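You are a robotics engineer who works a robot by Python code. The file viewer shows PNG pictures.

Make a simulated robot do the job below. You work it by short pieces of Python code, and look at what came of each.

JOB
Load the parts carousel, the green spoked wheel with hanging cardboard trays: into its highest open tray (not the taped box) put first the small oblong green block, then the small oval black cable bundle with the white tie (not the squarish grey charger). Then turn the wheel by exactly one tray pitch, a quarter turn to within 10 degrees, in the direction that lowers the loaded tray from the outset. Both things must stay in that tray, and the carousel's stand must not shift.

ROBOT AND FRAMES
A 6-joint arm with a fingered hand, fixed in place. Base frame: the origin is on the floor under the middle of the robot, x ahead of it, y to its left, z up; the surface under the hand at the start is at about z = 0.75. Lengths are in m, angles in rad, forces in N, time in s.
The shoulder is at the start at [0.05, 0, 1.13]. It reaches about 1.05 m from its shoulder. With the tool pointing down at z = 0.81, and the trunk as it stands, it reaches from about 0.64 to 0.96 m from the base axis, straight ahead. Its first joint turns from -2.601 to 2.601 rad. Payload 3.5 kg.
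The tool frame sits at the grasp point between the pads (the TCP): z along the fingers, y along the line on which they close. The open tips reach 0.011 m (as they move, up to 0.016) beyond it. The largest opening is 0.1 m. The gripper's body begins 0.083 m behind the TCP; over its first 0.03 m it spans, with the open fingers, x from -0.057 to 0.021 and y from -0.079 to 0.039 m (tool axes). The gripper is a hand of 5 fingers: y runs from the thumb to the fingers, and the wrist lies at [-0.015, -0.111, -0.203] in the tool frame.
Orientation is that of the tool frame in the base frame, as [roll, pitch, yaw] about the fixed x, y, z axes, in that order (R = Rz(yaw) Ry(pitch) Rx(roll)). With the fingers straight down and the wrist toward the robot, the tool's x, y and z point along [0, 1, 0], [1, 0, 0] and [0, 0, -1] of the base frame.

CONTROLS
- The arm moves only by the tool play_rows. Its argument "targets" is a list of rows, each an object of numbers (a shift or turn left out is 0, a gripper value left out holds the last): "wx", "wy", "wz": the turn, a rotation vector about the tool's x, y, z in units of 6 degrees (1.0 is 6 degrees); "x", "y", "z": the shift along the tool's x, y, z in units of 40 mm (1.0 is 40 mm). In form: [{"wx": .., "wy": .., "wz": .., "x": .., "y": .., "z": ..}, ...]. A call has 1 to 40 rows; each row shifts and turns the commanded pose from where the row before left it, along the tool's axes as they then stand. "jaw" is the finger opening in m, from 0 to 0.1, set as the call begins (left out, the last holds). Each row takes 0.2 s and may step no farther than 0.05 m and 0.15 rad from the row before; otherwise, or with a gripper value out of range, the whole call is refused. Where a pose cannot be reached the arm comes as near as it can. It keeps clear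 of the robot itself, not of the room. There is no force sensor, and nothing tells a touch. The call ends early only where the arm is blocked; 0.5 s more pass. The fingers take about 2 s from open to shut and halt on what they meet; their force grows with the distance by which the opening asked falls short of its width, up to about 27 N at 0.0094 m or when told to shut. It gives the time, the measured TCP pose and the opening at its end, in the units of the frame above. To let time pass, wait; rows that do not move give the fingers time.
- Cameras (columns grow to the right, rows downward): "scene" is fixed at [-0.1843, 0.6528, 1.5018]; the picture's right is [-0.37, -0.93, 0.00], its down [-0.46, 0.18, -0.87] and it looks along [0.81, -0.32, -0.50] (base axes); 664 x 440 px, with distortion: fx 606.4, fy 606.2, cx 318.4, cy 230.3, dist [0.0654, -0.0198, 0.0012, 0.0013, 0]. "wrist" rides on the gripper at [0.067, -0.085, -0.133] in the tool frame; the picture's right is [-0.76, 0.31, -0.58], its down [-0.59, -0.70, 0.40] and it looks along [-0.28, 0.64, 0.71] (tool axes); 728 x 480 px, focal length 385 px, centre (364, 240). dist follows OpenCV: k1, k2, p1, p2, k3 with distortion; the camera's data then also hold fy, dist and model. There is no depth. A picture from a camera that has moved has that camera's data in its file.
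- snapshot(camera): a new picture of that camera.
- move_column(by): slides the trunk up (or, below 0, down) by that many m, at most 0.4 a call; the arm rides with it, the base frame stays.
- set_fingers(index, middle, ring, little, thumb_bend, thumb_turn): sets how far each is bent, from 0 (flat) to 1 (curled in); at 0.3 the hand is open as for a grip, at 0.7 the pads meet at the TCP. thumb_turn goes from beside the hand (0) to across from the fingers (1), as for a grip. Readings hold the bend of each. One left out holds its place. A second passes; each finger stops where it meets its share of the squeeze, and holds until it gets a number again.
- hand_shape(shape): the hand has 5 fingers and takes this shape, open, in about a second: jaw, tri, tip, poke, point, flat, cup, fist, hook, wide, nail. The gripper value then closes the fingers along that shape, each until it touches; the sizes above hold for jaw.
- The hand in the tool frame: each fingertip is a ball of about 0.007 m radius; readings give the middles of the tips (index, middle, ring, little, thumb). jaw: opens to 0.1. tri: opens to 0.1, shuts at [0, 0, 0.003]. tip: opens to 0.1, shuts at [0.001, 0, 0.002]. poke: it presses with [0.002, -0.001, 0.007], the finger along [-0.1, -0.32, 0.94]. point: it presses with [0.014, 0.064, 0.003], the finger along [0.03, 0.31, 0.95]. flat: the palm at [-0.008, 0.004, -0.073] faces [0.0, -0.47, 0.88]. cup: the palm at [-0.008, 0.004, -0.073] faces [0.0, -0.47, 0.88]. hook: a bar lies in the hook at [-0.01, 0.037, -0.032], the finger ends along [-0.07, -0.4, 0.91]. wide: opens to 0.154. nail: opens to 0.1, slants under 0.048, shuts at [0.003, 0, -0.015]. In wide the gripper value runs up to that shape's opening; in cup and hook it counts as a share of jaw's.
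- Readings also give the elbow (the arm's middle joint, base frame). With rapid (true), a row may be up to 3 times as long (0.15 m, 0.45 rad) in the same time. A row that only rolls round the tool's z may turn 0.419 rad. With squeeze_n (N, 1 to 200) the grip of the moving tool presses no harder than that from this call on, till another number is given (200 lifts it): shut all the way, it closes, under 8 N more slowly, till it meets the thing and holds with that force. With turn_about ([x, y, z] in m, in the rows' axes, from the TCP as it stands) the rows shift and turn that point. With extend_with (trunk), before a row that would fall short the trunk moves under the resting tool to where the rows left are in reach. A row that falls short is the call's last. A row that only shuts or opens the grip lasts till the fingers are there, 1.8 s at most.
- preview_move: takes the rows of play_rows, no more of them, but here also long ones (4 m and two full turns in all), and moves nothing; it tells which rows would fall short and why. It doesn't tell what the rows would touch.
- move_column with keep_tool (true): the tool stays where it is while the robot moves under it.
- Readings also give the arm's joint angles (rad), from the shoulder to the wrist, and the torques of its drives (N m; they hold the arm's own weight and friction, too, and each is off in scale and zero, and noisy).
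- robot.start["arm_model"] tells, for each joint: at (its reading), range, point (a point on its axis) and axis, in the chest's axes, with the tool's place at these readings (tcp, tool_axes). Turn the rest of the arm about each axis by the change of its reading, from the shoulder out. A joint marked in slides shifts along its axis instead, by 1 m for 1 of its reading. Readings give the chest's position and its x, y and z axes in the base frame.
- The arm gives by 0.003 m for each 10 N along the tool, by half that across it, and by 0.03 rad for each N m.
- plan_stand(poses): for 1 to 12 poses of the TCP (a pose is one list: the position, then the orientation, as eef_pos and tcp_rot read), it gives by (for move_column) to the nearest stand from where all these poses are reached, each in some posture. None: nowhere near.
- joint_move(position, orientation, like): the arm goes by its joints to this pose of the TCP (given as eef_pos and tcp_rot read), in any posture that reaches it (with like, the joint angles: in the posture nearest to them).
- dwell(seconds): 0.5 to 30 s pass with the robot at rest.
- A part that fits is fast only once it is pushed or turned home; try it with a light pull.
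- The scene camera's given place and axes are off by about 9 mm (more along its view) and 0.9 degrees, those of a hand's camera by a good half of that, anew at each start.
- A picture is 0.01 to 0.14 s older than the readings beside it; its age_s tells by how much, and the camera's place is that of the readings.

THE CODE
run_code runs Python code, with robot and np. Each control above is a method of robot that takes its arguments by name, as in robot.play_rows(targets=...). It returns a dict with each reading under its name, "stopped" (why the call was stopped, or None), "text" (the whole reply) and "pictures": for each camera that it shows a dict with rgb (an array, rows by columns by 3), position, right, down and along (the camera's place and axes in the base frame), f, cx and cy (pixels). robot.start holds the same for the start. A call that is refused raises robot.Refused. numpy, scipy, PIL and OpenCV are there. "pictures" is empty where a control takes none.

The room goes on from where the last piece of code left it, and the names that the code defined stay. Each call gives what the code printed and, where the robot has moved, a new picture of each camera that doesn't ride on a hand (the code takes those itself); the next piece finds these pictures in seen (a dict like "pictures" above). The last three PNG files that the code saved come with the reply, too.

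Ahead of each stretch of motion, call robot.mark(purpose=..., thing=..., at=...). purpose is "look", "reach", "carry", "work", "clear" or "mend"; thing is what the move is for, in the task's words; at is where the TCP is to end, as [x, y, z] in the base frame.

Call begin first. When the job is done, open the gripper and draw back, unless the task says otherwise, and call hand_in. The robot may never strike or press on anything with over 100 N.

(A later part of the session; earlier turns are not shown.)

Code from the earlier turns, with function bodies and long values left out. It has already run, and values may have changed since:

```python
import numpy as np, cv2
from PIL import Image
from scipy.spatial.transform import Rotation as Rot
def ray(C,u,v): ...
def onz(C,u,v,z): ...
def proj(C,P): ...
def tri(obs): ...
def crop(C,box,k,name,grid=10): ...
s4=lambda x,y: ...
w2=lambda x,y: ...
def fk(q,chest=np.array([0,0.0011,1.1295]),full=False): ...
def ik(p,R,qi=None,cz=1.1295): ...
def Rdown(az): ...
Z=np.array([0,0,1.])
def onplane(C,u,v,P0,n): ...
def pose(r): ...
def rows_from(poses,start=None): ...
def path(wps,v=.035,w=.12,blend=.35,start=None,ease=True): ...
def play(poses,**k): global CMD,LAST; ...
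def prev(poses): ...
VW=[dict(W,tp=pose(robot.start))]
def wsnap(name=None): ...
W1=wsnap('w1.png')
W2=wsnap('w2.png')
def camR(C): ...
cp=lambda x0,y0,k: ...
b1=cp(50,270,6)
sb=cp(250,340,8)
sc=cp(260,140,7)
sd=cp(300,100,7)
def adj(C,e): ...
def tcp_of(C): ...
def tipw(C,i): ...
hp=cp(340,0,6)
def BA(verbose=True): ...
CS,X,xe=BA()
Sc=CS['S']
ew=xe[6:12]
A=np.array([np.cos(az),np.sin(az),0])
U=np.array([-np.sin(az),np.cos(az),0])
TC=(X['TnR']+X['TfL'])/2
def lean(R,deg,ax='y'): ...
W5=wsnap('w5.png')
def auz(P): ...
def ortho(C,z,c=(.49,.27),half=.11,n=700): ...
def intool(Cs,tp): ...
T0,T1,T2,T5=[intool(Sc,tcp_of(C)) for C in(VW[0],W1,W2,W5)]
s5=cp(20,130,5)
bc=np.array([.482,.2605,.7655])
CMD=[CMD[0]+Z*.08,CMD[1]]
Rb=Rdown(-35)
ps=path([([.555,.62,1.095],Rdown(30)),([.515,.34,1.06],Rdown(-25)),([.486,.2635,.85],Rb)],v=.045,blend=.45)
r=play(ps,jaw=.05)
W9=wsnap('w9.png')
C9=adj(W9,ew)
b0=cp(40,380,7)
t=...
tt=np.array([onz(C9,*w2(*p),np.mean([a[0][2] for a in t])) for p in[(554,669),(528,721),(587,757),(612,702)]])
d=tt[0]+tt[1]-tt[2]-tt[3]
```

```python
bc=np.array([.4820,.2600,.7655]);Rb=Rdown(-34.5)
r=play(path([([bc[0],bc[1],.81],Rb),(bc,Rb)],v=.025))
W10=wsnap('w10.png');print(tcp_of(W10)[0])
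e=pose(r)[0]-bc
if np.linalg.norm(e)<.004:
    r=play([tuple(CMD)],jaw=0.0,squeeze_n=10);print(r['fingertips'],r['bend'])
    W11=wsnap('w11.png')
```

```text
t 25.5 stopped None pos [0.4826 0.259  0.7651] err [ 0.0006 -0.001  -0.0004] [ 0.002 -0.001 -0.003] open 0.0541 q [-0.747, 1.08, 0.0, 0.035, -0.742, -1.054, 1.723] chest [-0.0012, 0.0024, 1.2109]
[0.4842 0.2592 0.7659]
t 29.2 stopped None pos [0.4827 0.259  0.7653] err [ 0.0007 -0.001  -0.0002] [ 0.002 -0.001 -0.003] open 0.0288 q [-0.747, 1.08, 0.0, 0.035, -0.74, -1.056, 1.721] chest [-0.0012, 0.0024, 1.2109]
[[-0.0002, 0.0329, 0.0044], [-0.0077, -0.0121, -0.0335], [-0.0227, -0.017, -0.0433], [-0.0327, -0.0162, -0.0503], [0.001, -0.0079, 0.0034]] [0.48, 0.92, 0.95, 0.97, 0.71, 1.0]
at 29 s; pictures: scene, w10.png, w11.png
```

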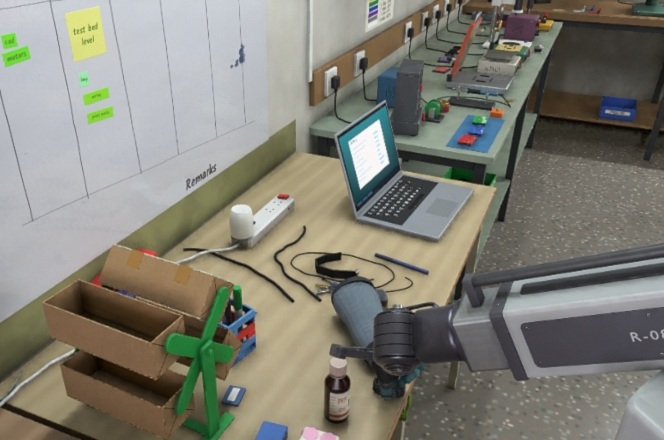

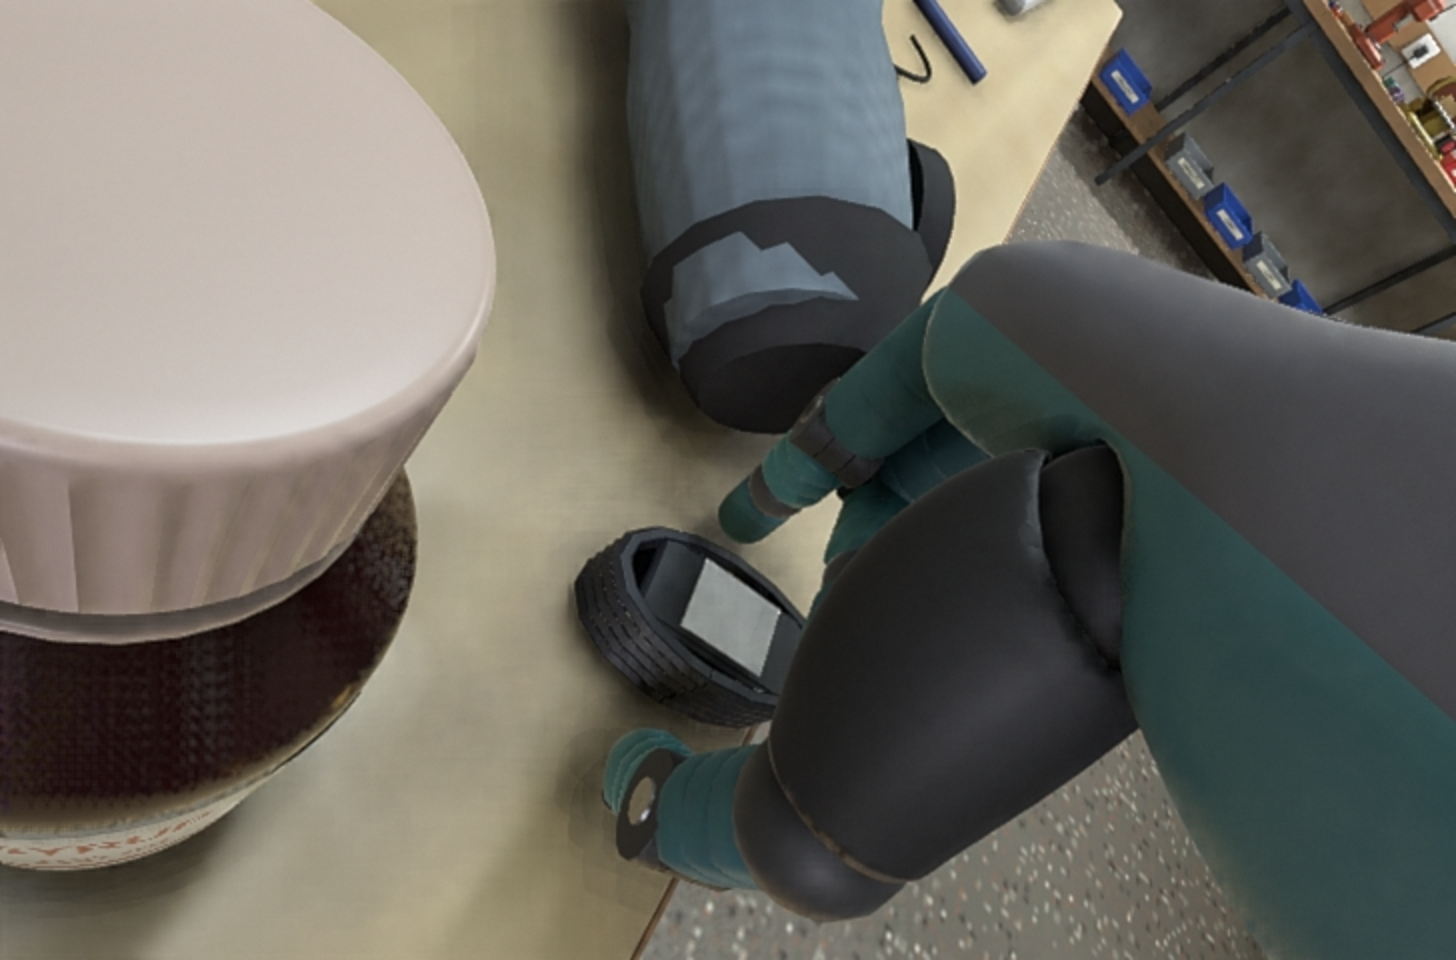

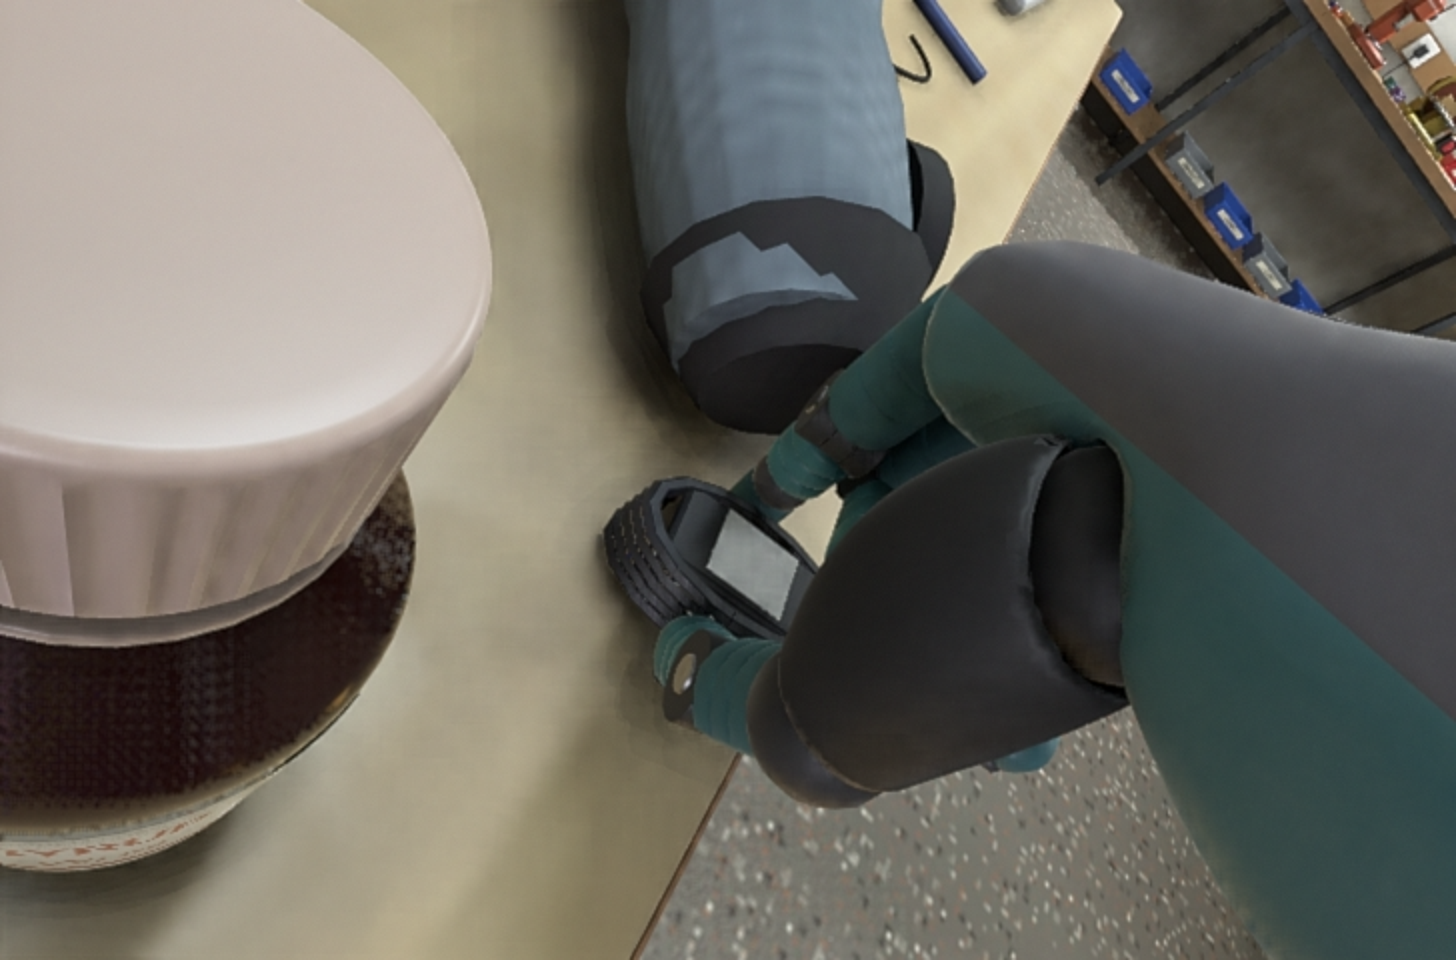

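```python
pc=TC-A*.04;pc[2]=.97
robot.mark(purpose='carry',thing='black cable bundle',at=pc.tolist())
ps=path([([bc[0],bc[1],.82],Rb),([.495,.272,.89],Rb)],v=.03);prev(ps)
r=play(ps);print(r['fingertips'],r['bend'])
W12=wsnap('w12.png');S12=robot.snapshot(camera='scene')['pictures']['scene'];crop(S12,(300,240,480,440),6,'a.png')
```

```text
every row is in reach
fingertips at the last pose, as now bent (base frame): [[0.524, 0.252, 0.886], [0.482, 0.271, 0.924], [0.47, 0.261, 0.933], [0.465, 0.253, 0.94], [0.491, 0.276, 0.887]]
t 31.0 stopped None pos [0.4973 0.2702 0.8903] err [ 0.0023 -0.0018  0.0003] [ 0.002 -0.001 -0.003] open 0.0306 q [-0.744, 1.326, 0.0, 0.007, -0.668, -1.241, 1.543] chest [-0.0012, 0.0024, 1.2109]
[[-0.0002, 0.0329, 0.0044], [-0.0073, -0.0157, -0.0473], [-0.0227, -0.0198, -0.0549], [-0.0326, -0.0176, -0.0622], [0.0005, -0.0069, 0.003]] [0.48, 1.0, 1.0, 1.0, 0.72, 1.0]
at 31 s; pictures: scene, w12.png, a.png
```

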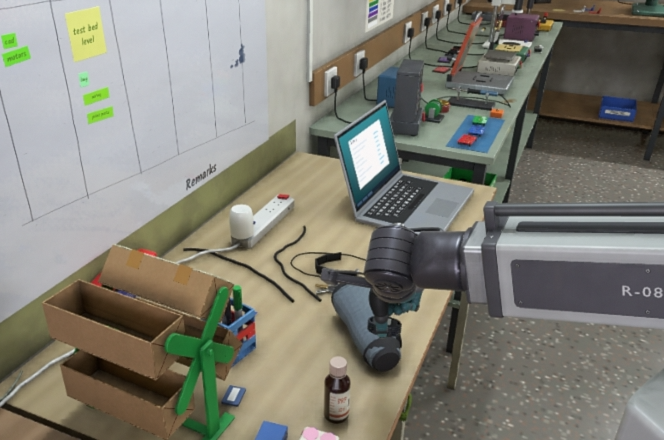

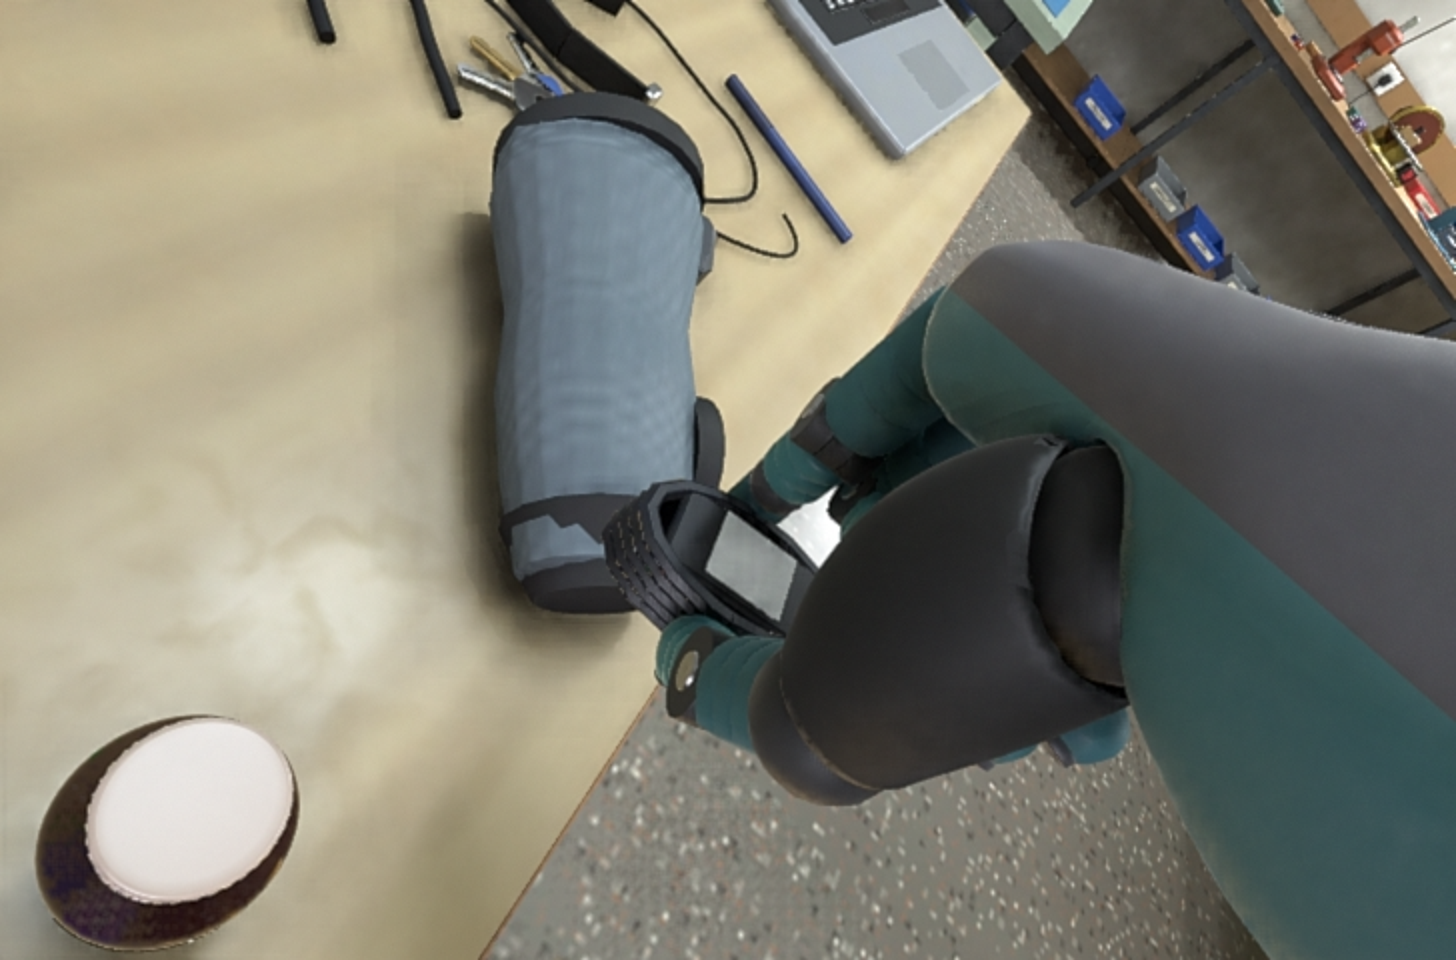

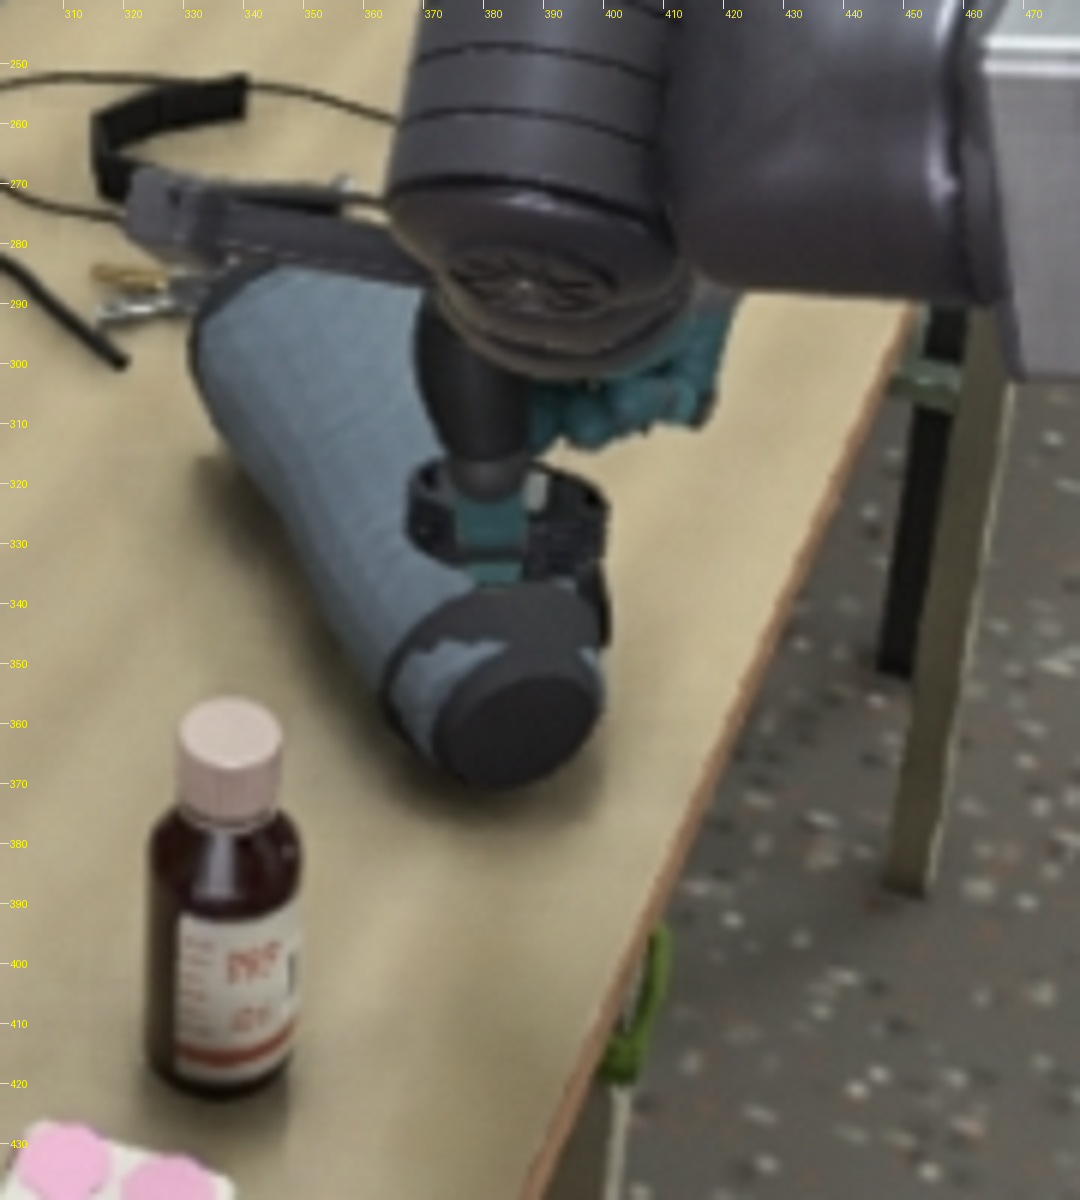

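```python
Rq=Rot.from_rotvec(-A*np.radians(4)).as_matrix()@Rdown(42.1+31);print('lean to U',-Rq[:,2]@U)
off=np.array([0,.013,.004])
cen=TC-A*.028+U*.001;cen[2]=.966
pc=cen-Rq@off;print(pc)
robot.mark(purpose='carry',thing='black cable bundle',at=pc.tolist())
ps=path([([.545,.36,1.075],Rdown(5)),([pc[0]+.005,pc[1]-.05,1.095],Rq),([pc[0],pc[1],1.035],Rq)],v=.04,w=.12,blend=.45);prev(ps)
print(np.array([p for p,R in ps]).round(3));print([round(ik(p,R,cz=1.211)[0][3],3) for p,R in ps])
```

```text
lean to U 0.0697564737441253
[0.5182 0.6371 0.9705]
every row is in reach
fingertips at the last pose, as now bent (base frame): [[0.531, 0.667, 1.031], [0.521, 0.62, 1.085], [0.534, 0.612, 1.093], [0.543, 0.613, 1.1], [0.519, 0.629, 1.033]]
[[0.499 0.279 0.904]
 [0.506 0.291 0.93 ]
 [0.514 0.306 0.961]
 [0.523 0.321 0.992]
 [0.53  0.336 1.021]
 [0.535 0.353 1.043]
 [0.539 0.371 1.061]
 [0.54  0.391 1.073]
 [0.54  0.412 1.079]
 [0.538 0.433 1.081]
 [0.536 0.456 1.083]
 [0.534 0.478 1.085]
 [0.532 0.5   1.087]
 [0.529 0.522 1.089]
 [0.527 0.544 1.091]
 [0.525 0.566 1.093]
 [0.523 0.588 1.087]
 [0.521 0.613 1.065]
 [0.519 0.63  1.044]
 [0.518 0.637 1.035]]
[np.float64(0.005), np.float64(0.004), np.float64(0.005), np.float64(0.009), np.float64(0.016), np.float64(0.024), np.float64(0.034), np.float64(0.045), np.float64(0.056), np.float64(0.068), np.float64(0.081), np.float64(0.095), np.float64(0.111), np.float64(0.128), np.float64(0.146), np.float64(0.166), np.float64(0.186), np.float64(0.2), np.float64(0.21), np.float64(0.215)]
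at 31 s; pictures: scene
```

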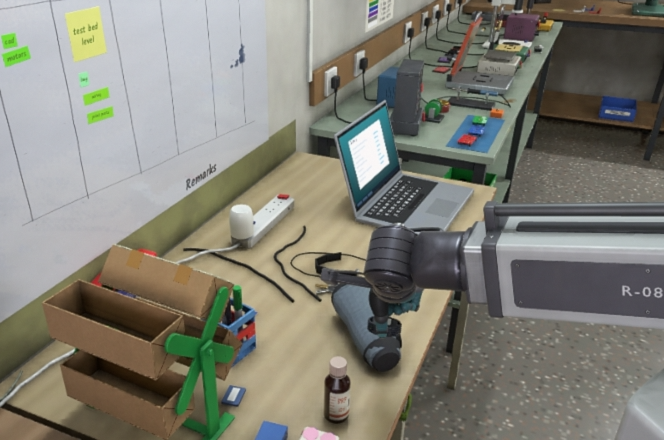

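```python
r=play(ps);print(r['fingertips'],r['bend'])
W13=wsnap('w13.png');S13=robot.snapshot(camera='scene')['pictures']['scene'];crop(S13,(20,170,280,440),5,'a.png')
p,R=tcp_of(W13);print(auz(p+R@off),auz(pose(r)[0]+pose(r)[1]@off),auz(CMD[0]+CMD[1]@off))
```

```text
t 35.6 stopped None pos [0.521  0.6356 1.0351] err [ 0.0028 -0.0015  0.0001] [ 0.    -0.001 -0.003] open 0.0295 q [-0.876, 1.616, 0.0, 0.215, 0.208, -1.033, -0.469] chest [-0.0018, 0.0019, 1.2113]
[[-0.0002, 0.0329, 0.0044], [-0.0078, -0.015, -0.0487], [-0.0227, -0.0198, -0.0549], [-0.0326, -0.0176, -0.0622], [0.0008, -0.008, 0.0043]] [0.48, 1.0, 1.0, 1.0, 0.74, 1.0]
[-0.0264 -0.0009  1.0317] [-0.0269 -0.0021  1.0306] [-0.028   0.001   1.0305]
at 36 s; pictures: scene, w13.png, a.png
```

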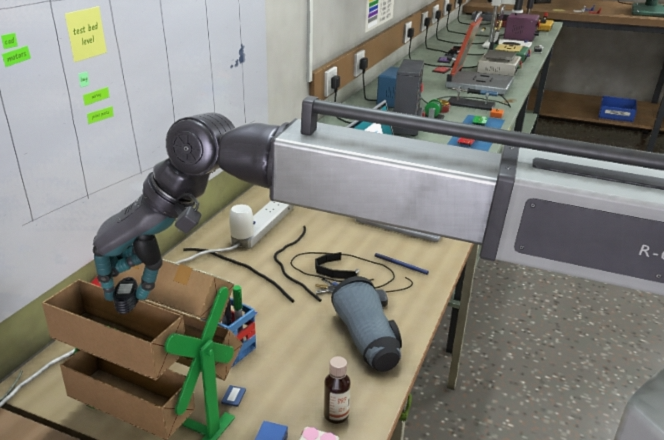

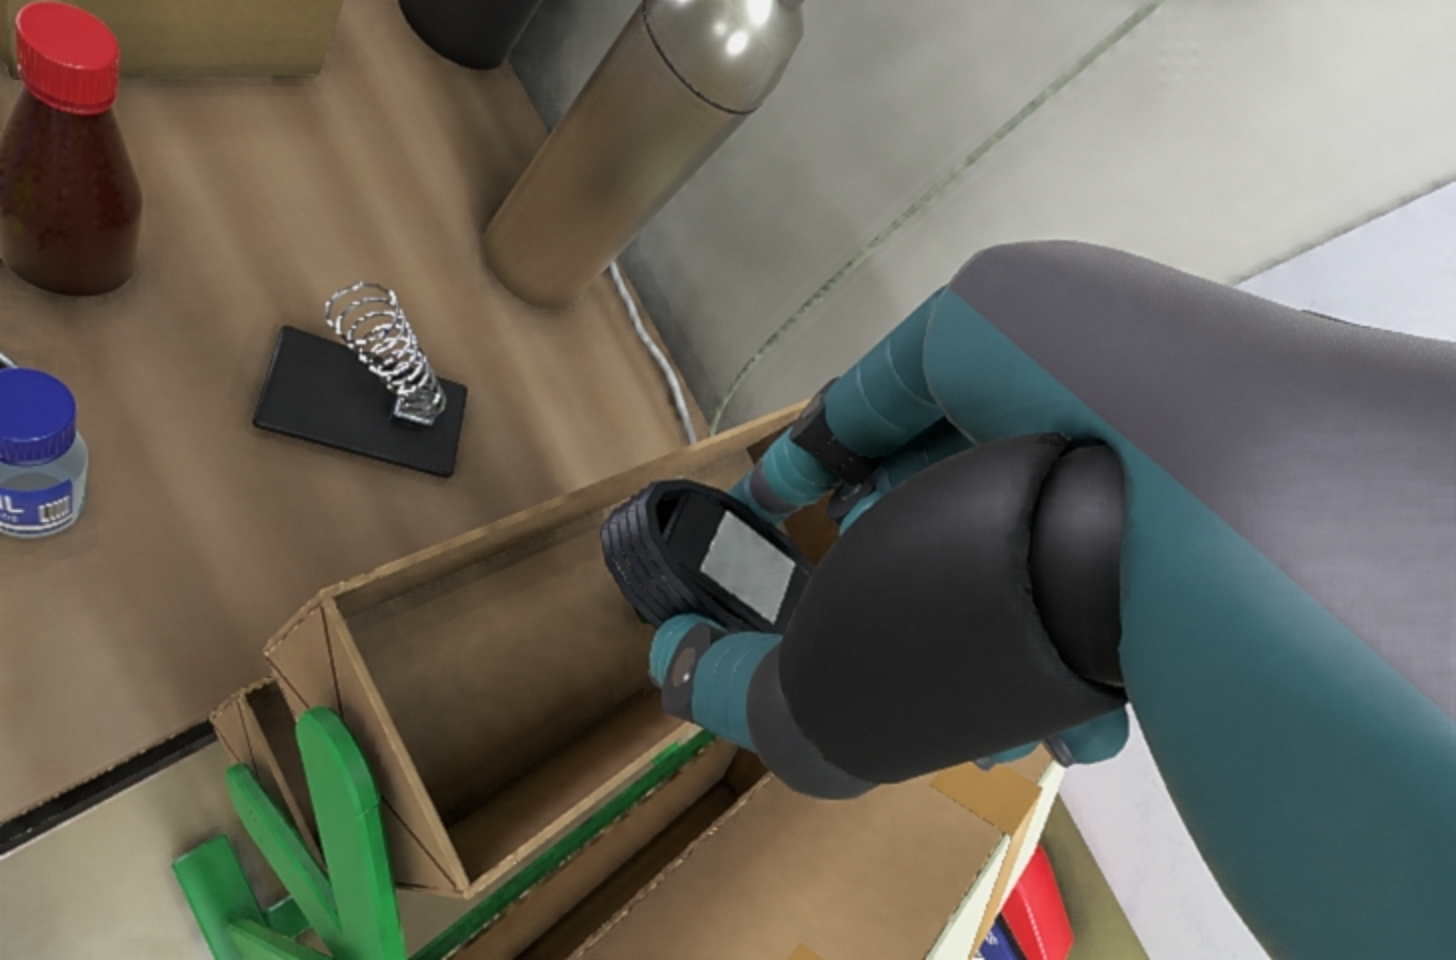

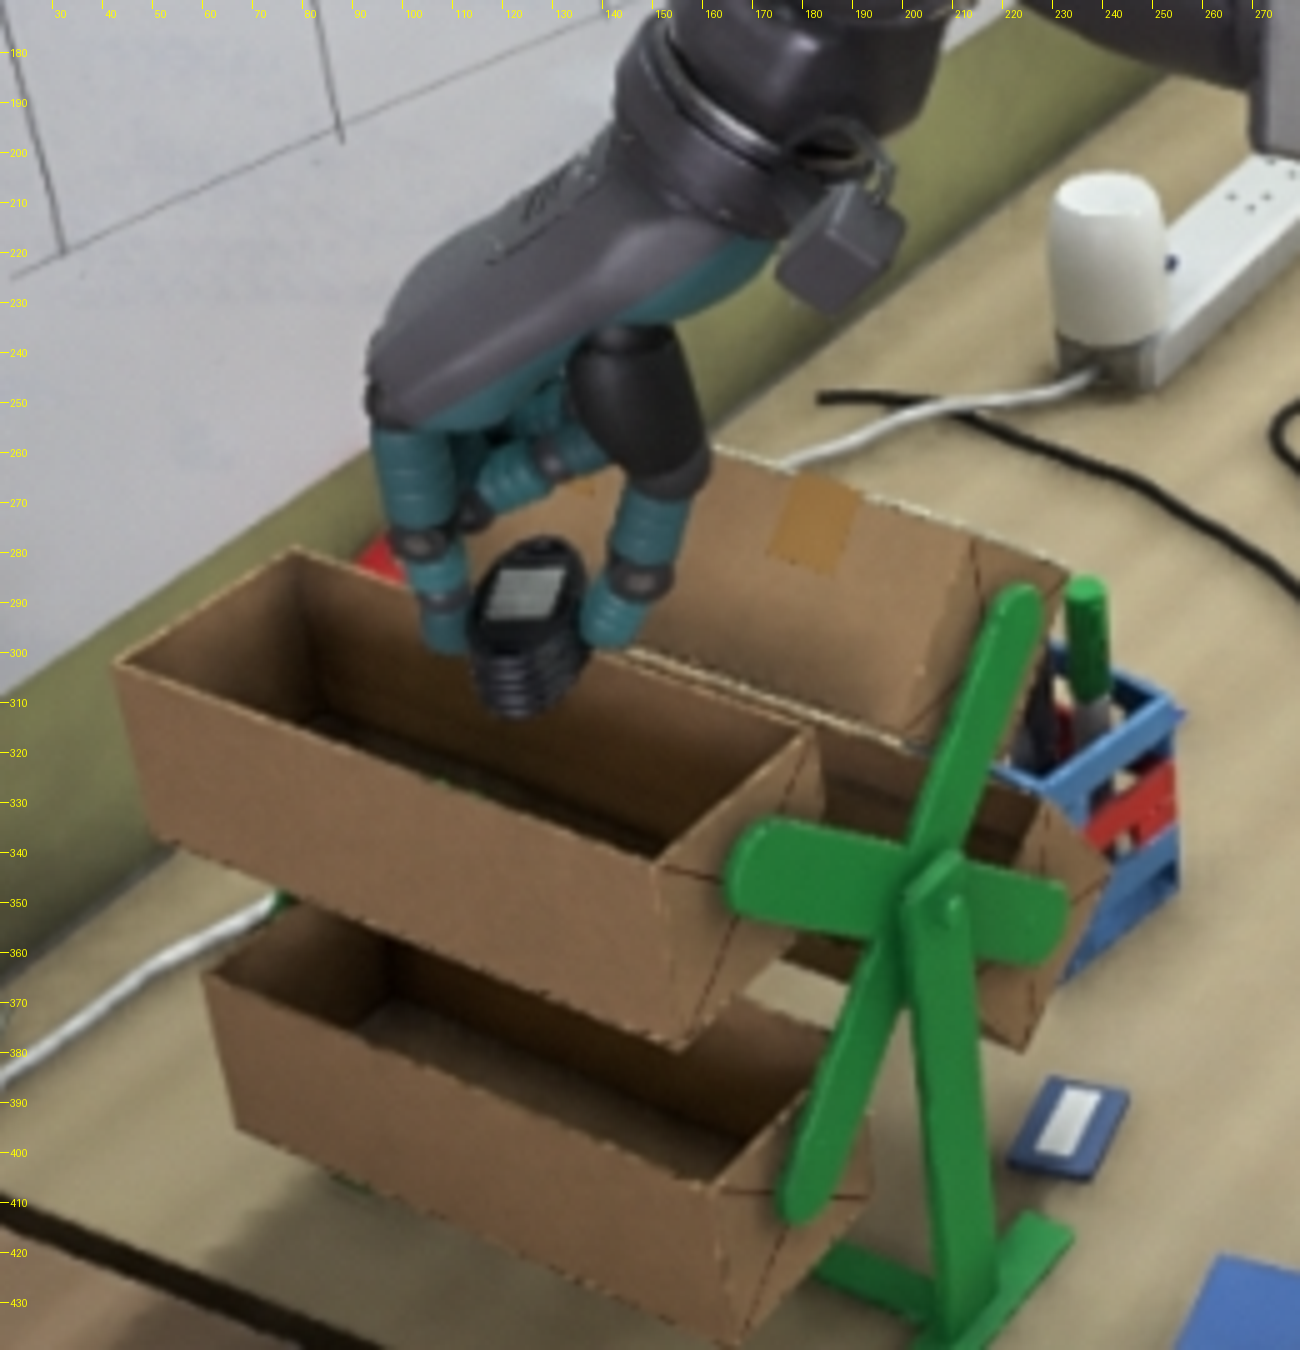

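```python
C13=adj(W13,ew);s13=cp(20,170,5)
for p in [(326,595),(468,896),(800,404),(690,727)]: print('rim',p,auz(onz(C13,*w2(*p),.998)))
for a,b in [((729,511),(486,596)),((701,566),(527,592)),((772,625),(566,566)),((797,563),(518,568))]:
    pass
T=[tri([(C13,*w2(*a)),(Sc,*s13(*b))]) for a,b in [((729,511),(482,619)),((701,566),(537,617)),((772,625),(568,565)),((797,563),(515,569))]]
for t in T: print(auz(t[0]),t[1])
print(auz(np.mean([t[0] for t in T],0)))
```

```text
rim (326, 595) [-0.0908  0.0317  0.998 ]
rim (468, 896) [-0.0913 -0.0325  0.998 ]
rim (800, 404) [0.0671 0.032  0.998 ]
rim (690, 727) [-0.0293 -0.0327  0.998 ]
[-0.0241  0.0108  1.0394] [0.0006, 0.0006]
[-0.0365  0.0035  1.039 ] [0.0002, 0.0002]
[-0.0315 -0.0139  1.0437] [0.0004, 0.0004]
[-0.0199 -0.0057  1.0449] [0.0018, 0.0018]
[-0.028  -0.0013  1.0417]
at 36 s; pictures: none, as the robot has not moved
```

```python
r=play(path([([pc[0],pc[1],.9695],Rq)],v=.022))
W14=wsnap('w14.png');S14=robot.snapshot(camera='scene')['pictures']['scene'];crop(S14,(20,170,280,440),5,'a.png')
C=adj(W14,ew);p,R=tcp_of(W14);print(auz(p+R@off))
print(proj(C,[TC-A*.0908+U*.0317,TC-A*.0913-U*.0325])*2+1)
```

```text
t 37.0 stopped None pos [0.5206 0.6364 0.9702] err [ 0.0024 -0.0007  0.0007] [ 0.002 -0.002 -0.003] open 0.0304 q [-0.878, 1.522, 0.0, 0.215, 0.222, -0.941, -0.492] chest [-0.0019, 0.0019, 1.2113]
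[-0.0269 -0.0002  0.9661]
[[448.3132 485.2903]
 [659.222  924.902 ]]
at 37 s; pictures: scene, w14.png, a.png
```

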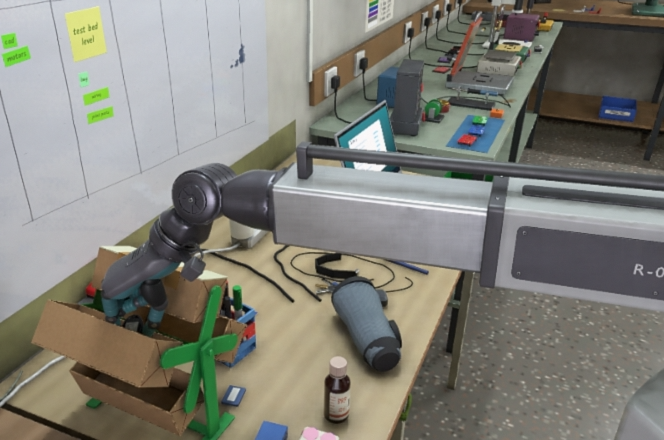

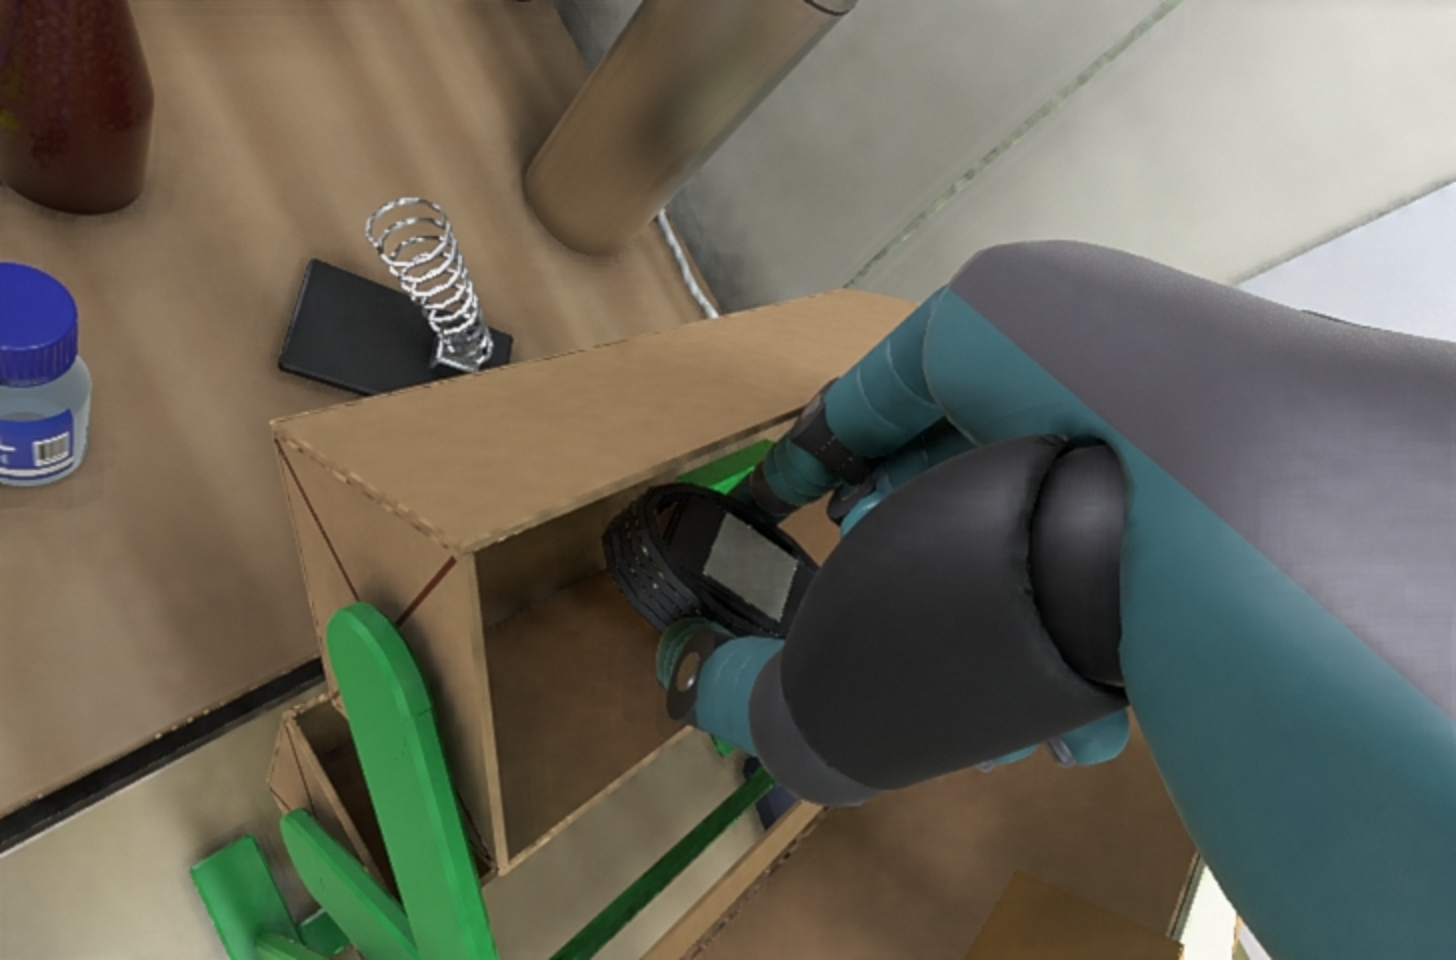

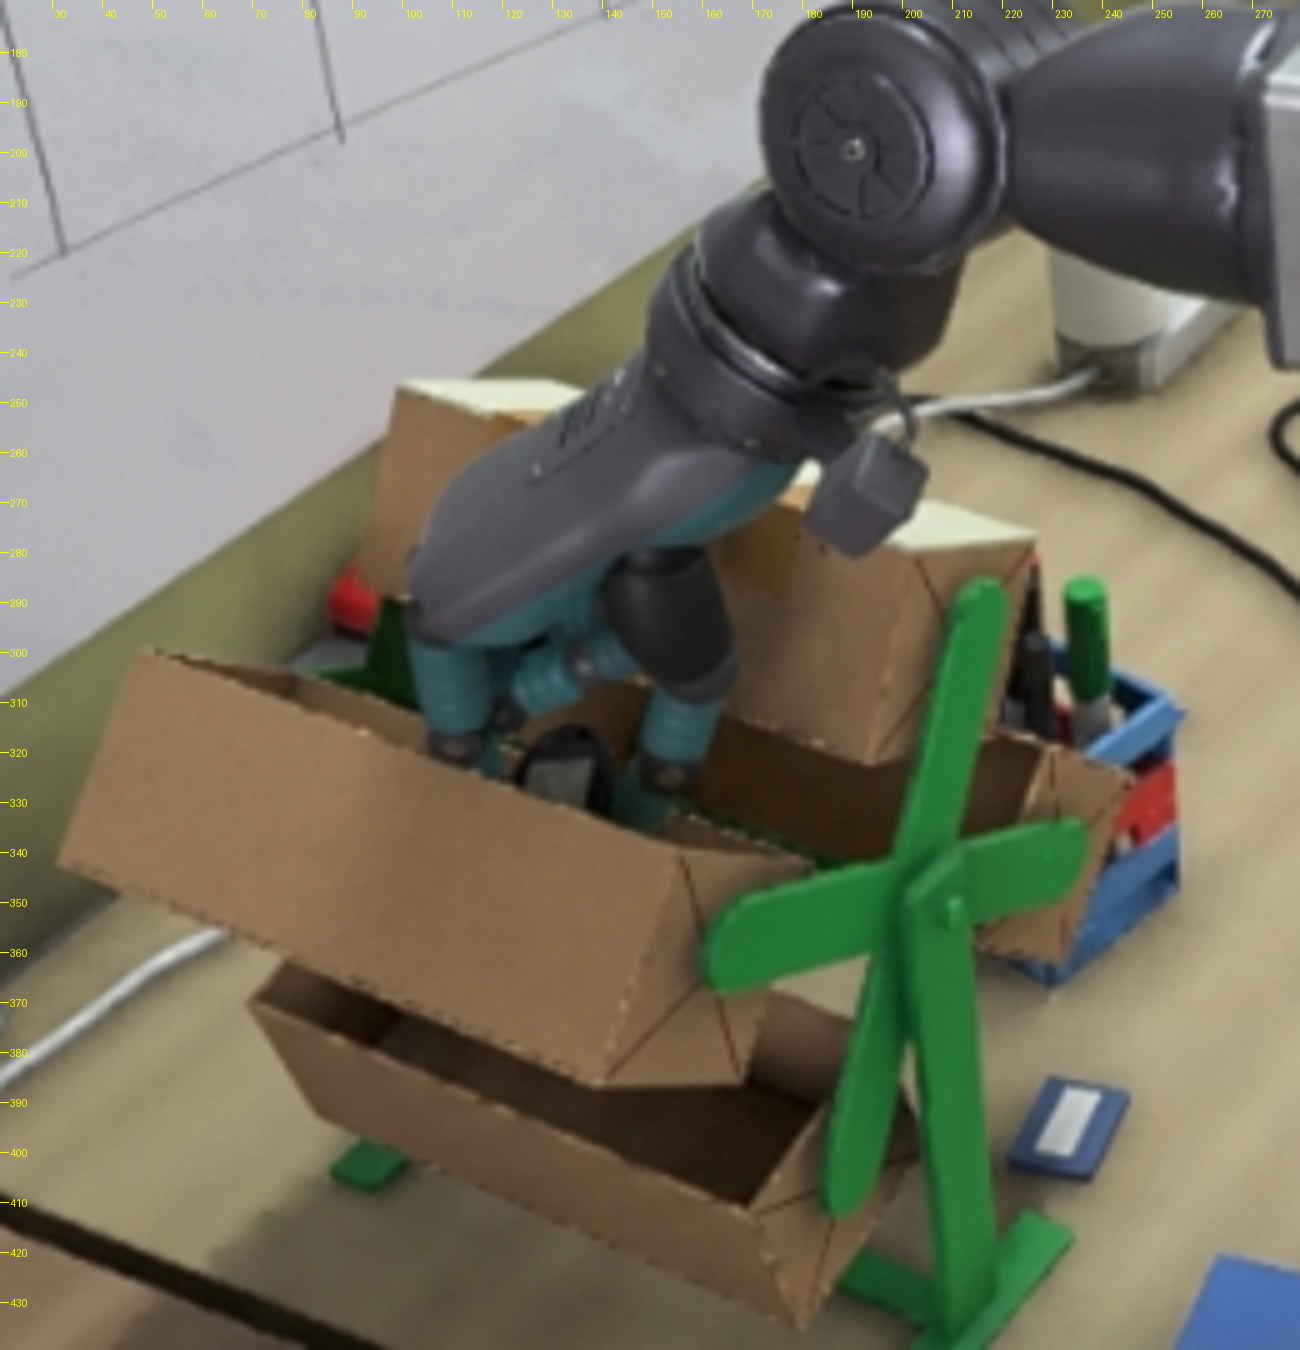

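```python
S15=robot.snapshot(camera='scene')['pictures']['scene'];W15=wsnap()
print(np.abs(S15['rgb'].astype(int)-S14['rgb']).mean(),np.abs(W15['rgb'].astype(int)-W14['rgb']).mean())
HUB=X['axle'];print('axle',auz(HUB))
def wp(C,uv,a): 
    P=onplane(C,*uv,TC+A*a,A);d=P-HUB;return np.array([-d@U,d[2]])   # right, up as seen from the robot
def planeview(C,a,half=.15,n=750):
    xs=np.linspace(-half,half,n);zs=np.linspace(half,-half,n)
    O=HUB+A*(a-(HUB-TC)@A)
    G=O+np.tile(xs,n)[:,None]*(-U)+np.repeat(zs,n)[:,None]*Z
    uv=proj(C,G).reshape(n,n,2).astype(np.float32)
    im=cv2.remap(C['rgb'],uv[...,0],uv[...,1],cv2.INTER_CUBIC).copy()
    for v in np.arange(-.14,.141,.02):
        i=int(round((v+half)/(2*half)*(n-1)));cv2.line(im,(i,0),(i,8),(255,255,0),1);cv2.putText(im,'%d'%round(v*1000),(i-12,20),0,.35,(255,255,0))
        cv2.line(im,(0,i),(8,i),(255,255,0),1);cv2.putText(im,'%d'%round(-v*1000),(10,i+4),0,.35,(255,255,0))
    cv2.drawMarker(im,(n//2,n//2),(255,0,0),0,12)
    return im
def Sa(P): D=dict(Sc);D['rgb']=P['rgb'];return D
for k in('postTL','postTR','tLLtop','tLLbot','tLRbot','tLRr','tLRtop','bxB','bxC','bxD','TnR'): print(k,auz(X[k]))
Image.fromarray(np.hstack([planeview(Sc,-.092),planeview(Sa(S15),-.092)])).save('a.png')
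Image.fromarray(np.hstack([planeview(CS['W1'],-.092),planeview(CS['W2'],-.092)])).save('b.png')
C15=adj(W15,ew)
for p in[(276,424),(466,553),(503,872)]: print(p,wp(C15,w2(*p),-.0915))
for p in[(680,846),(600,1087),(745,1083),(812,860)]: print(p,wp(Sc,s13(*p),-.0915))
```

```text
0.8012755567725447 6.394779265873016
axle [-0.1122 -0.0591  0.9195]
postTL [-0.1088 -0.0475  0.932 ]
postTR [-0.1073 -0.0721  0.9311]
tLLtop [-0.0932  0.0276  0.8826]
tLLbot [-0.0931  0.0276  0.8224]
tLRbot [-0.0935 -0.1127  0.8149]
tLRr [-0.0929 -0.1669  0.8482]
tLRtop [-0.0938 -0.1344  0.9018]
bxB [-0.0946 -0.1068  1.0193]
bxC [-0.0923 -0.1551  0.9747]
bxD [-0.0957 -0.1137  0.9322]
TnR [-0.0937 -0.0323  0.9986]
(276, 424) [-0.1212  0.0305]
(466, 553) [-0.0817  0.0763]
(503, 872) [-0.0329  0.0355]
(680, 846) [-0.0792  0.0767]
(600, 1087) [-0.1178  0.027 ]
(745, 1083) [-0.0675 -0.0148]
(812, 860) [-0.0313  0.0364]
at 37 s; pictures: a.png, b.png
```

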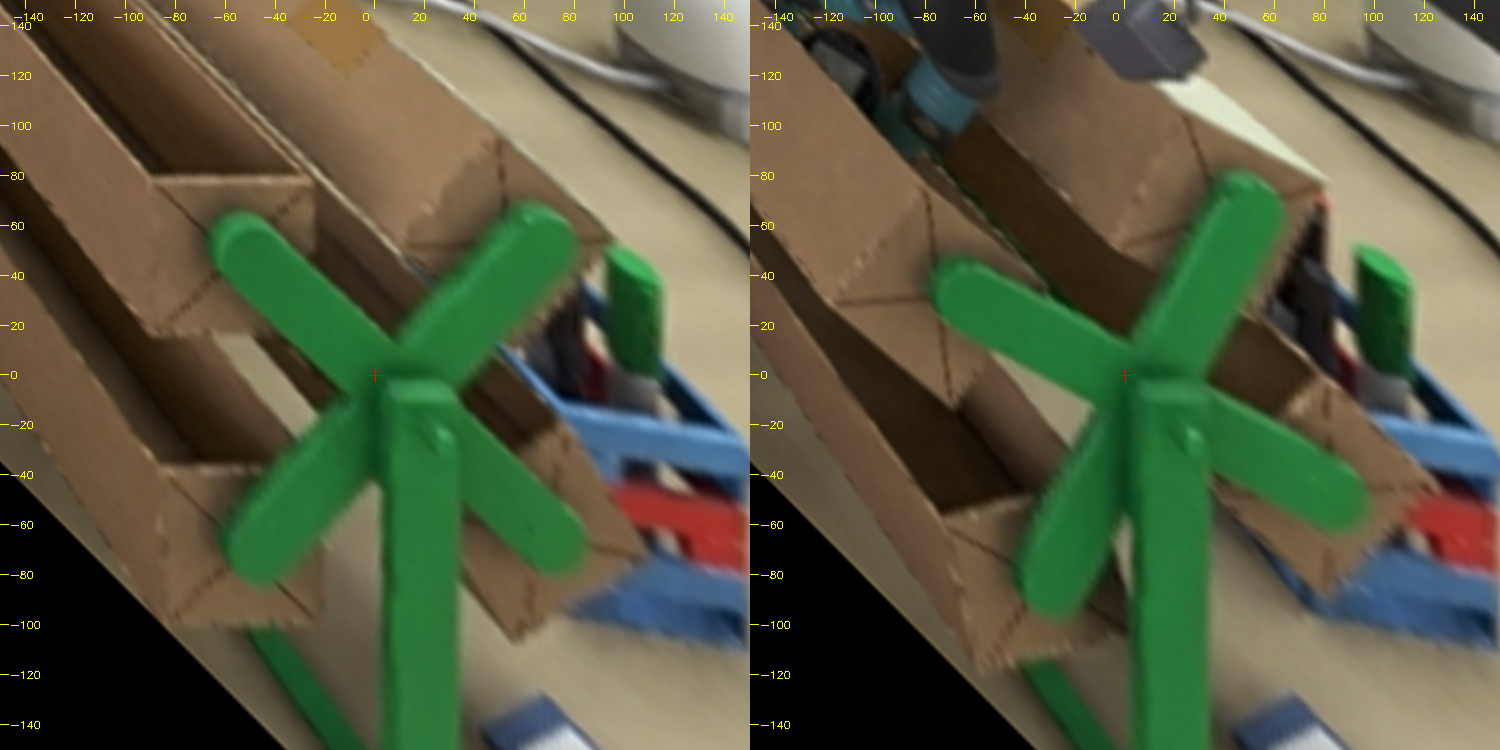

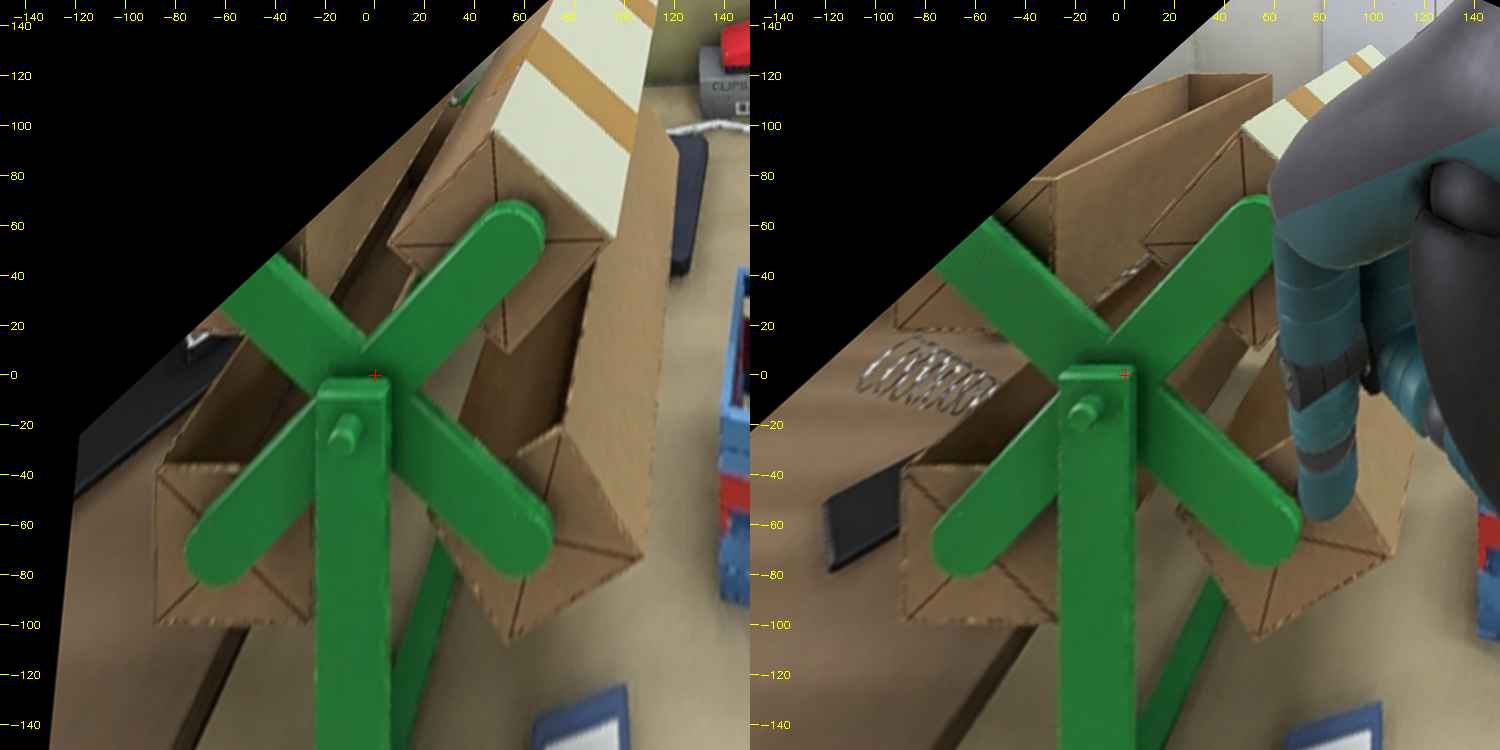

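```python
robot.mark(purpose='mend',thing='black cable bundle',at=[pc[0],pc[1],1.035])
r=play(path([([pc[0],pc[1],.995],Rq)],v=.008));print(r['fingertips'])
W16=wsnap('w16.png');S16=robot.snapshot(camera='scene')['pictures']['scene']
Image.fromarray(np.hstack([planeview(Sa(S15),-.092),planeview(Sa(S16),-.092)])).save('a.png')
```

```text
t 38.6 stopped None pos [0.5204 0.6359 0.9939] err [ 0.0022 -0.0012 -0.0011] [ 0.001 -0.004 -0.004] open 0.0308 q [-0.876, 1.559, 0.0, 0.213, 0.215, -0.977, -0.483] chest [-0.0016, 0.002, 1.2113]
[[0.001, 0.032, 0.0039], [-0.0078, -0.015, -0.0487], [-0.0227, -0.0198, -0.0549], [-0.0326, -0.0176, -0.0622], [-0.0002, -0.008, 0.003]]
at 39 s; pictures: scene, w16.png, a.png
```

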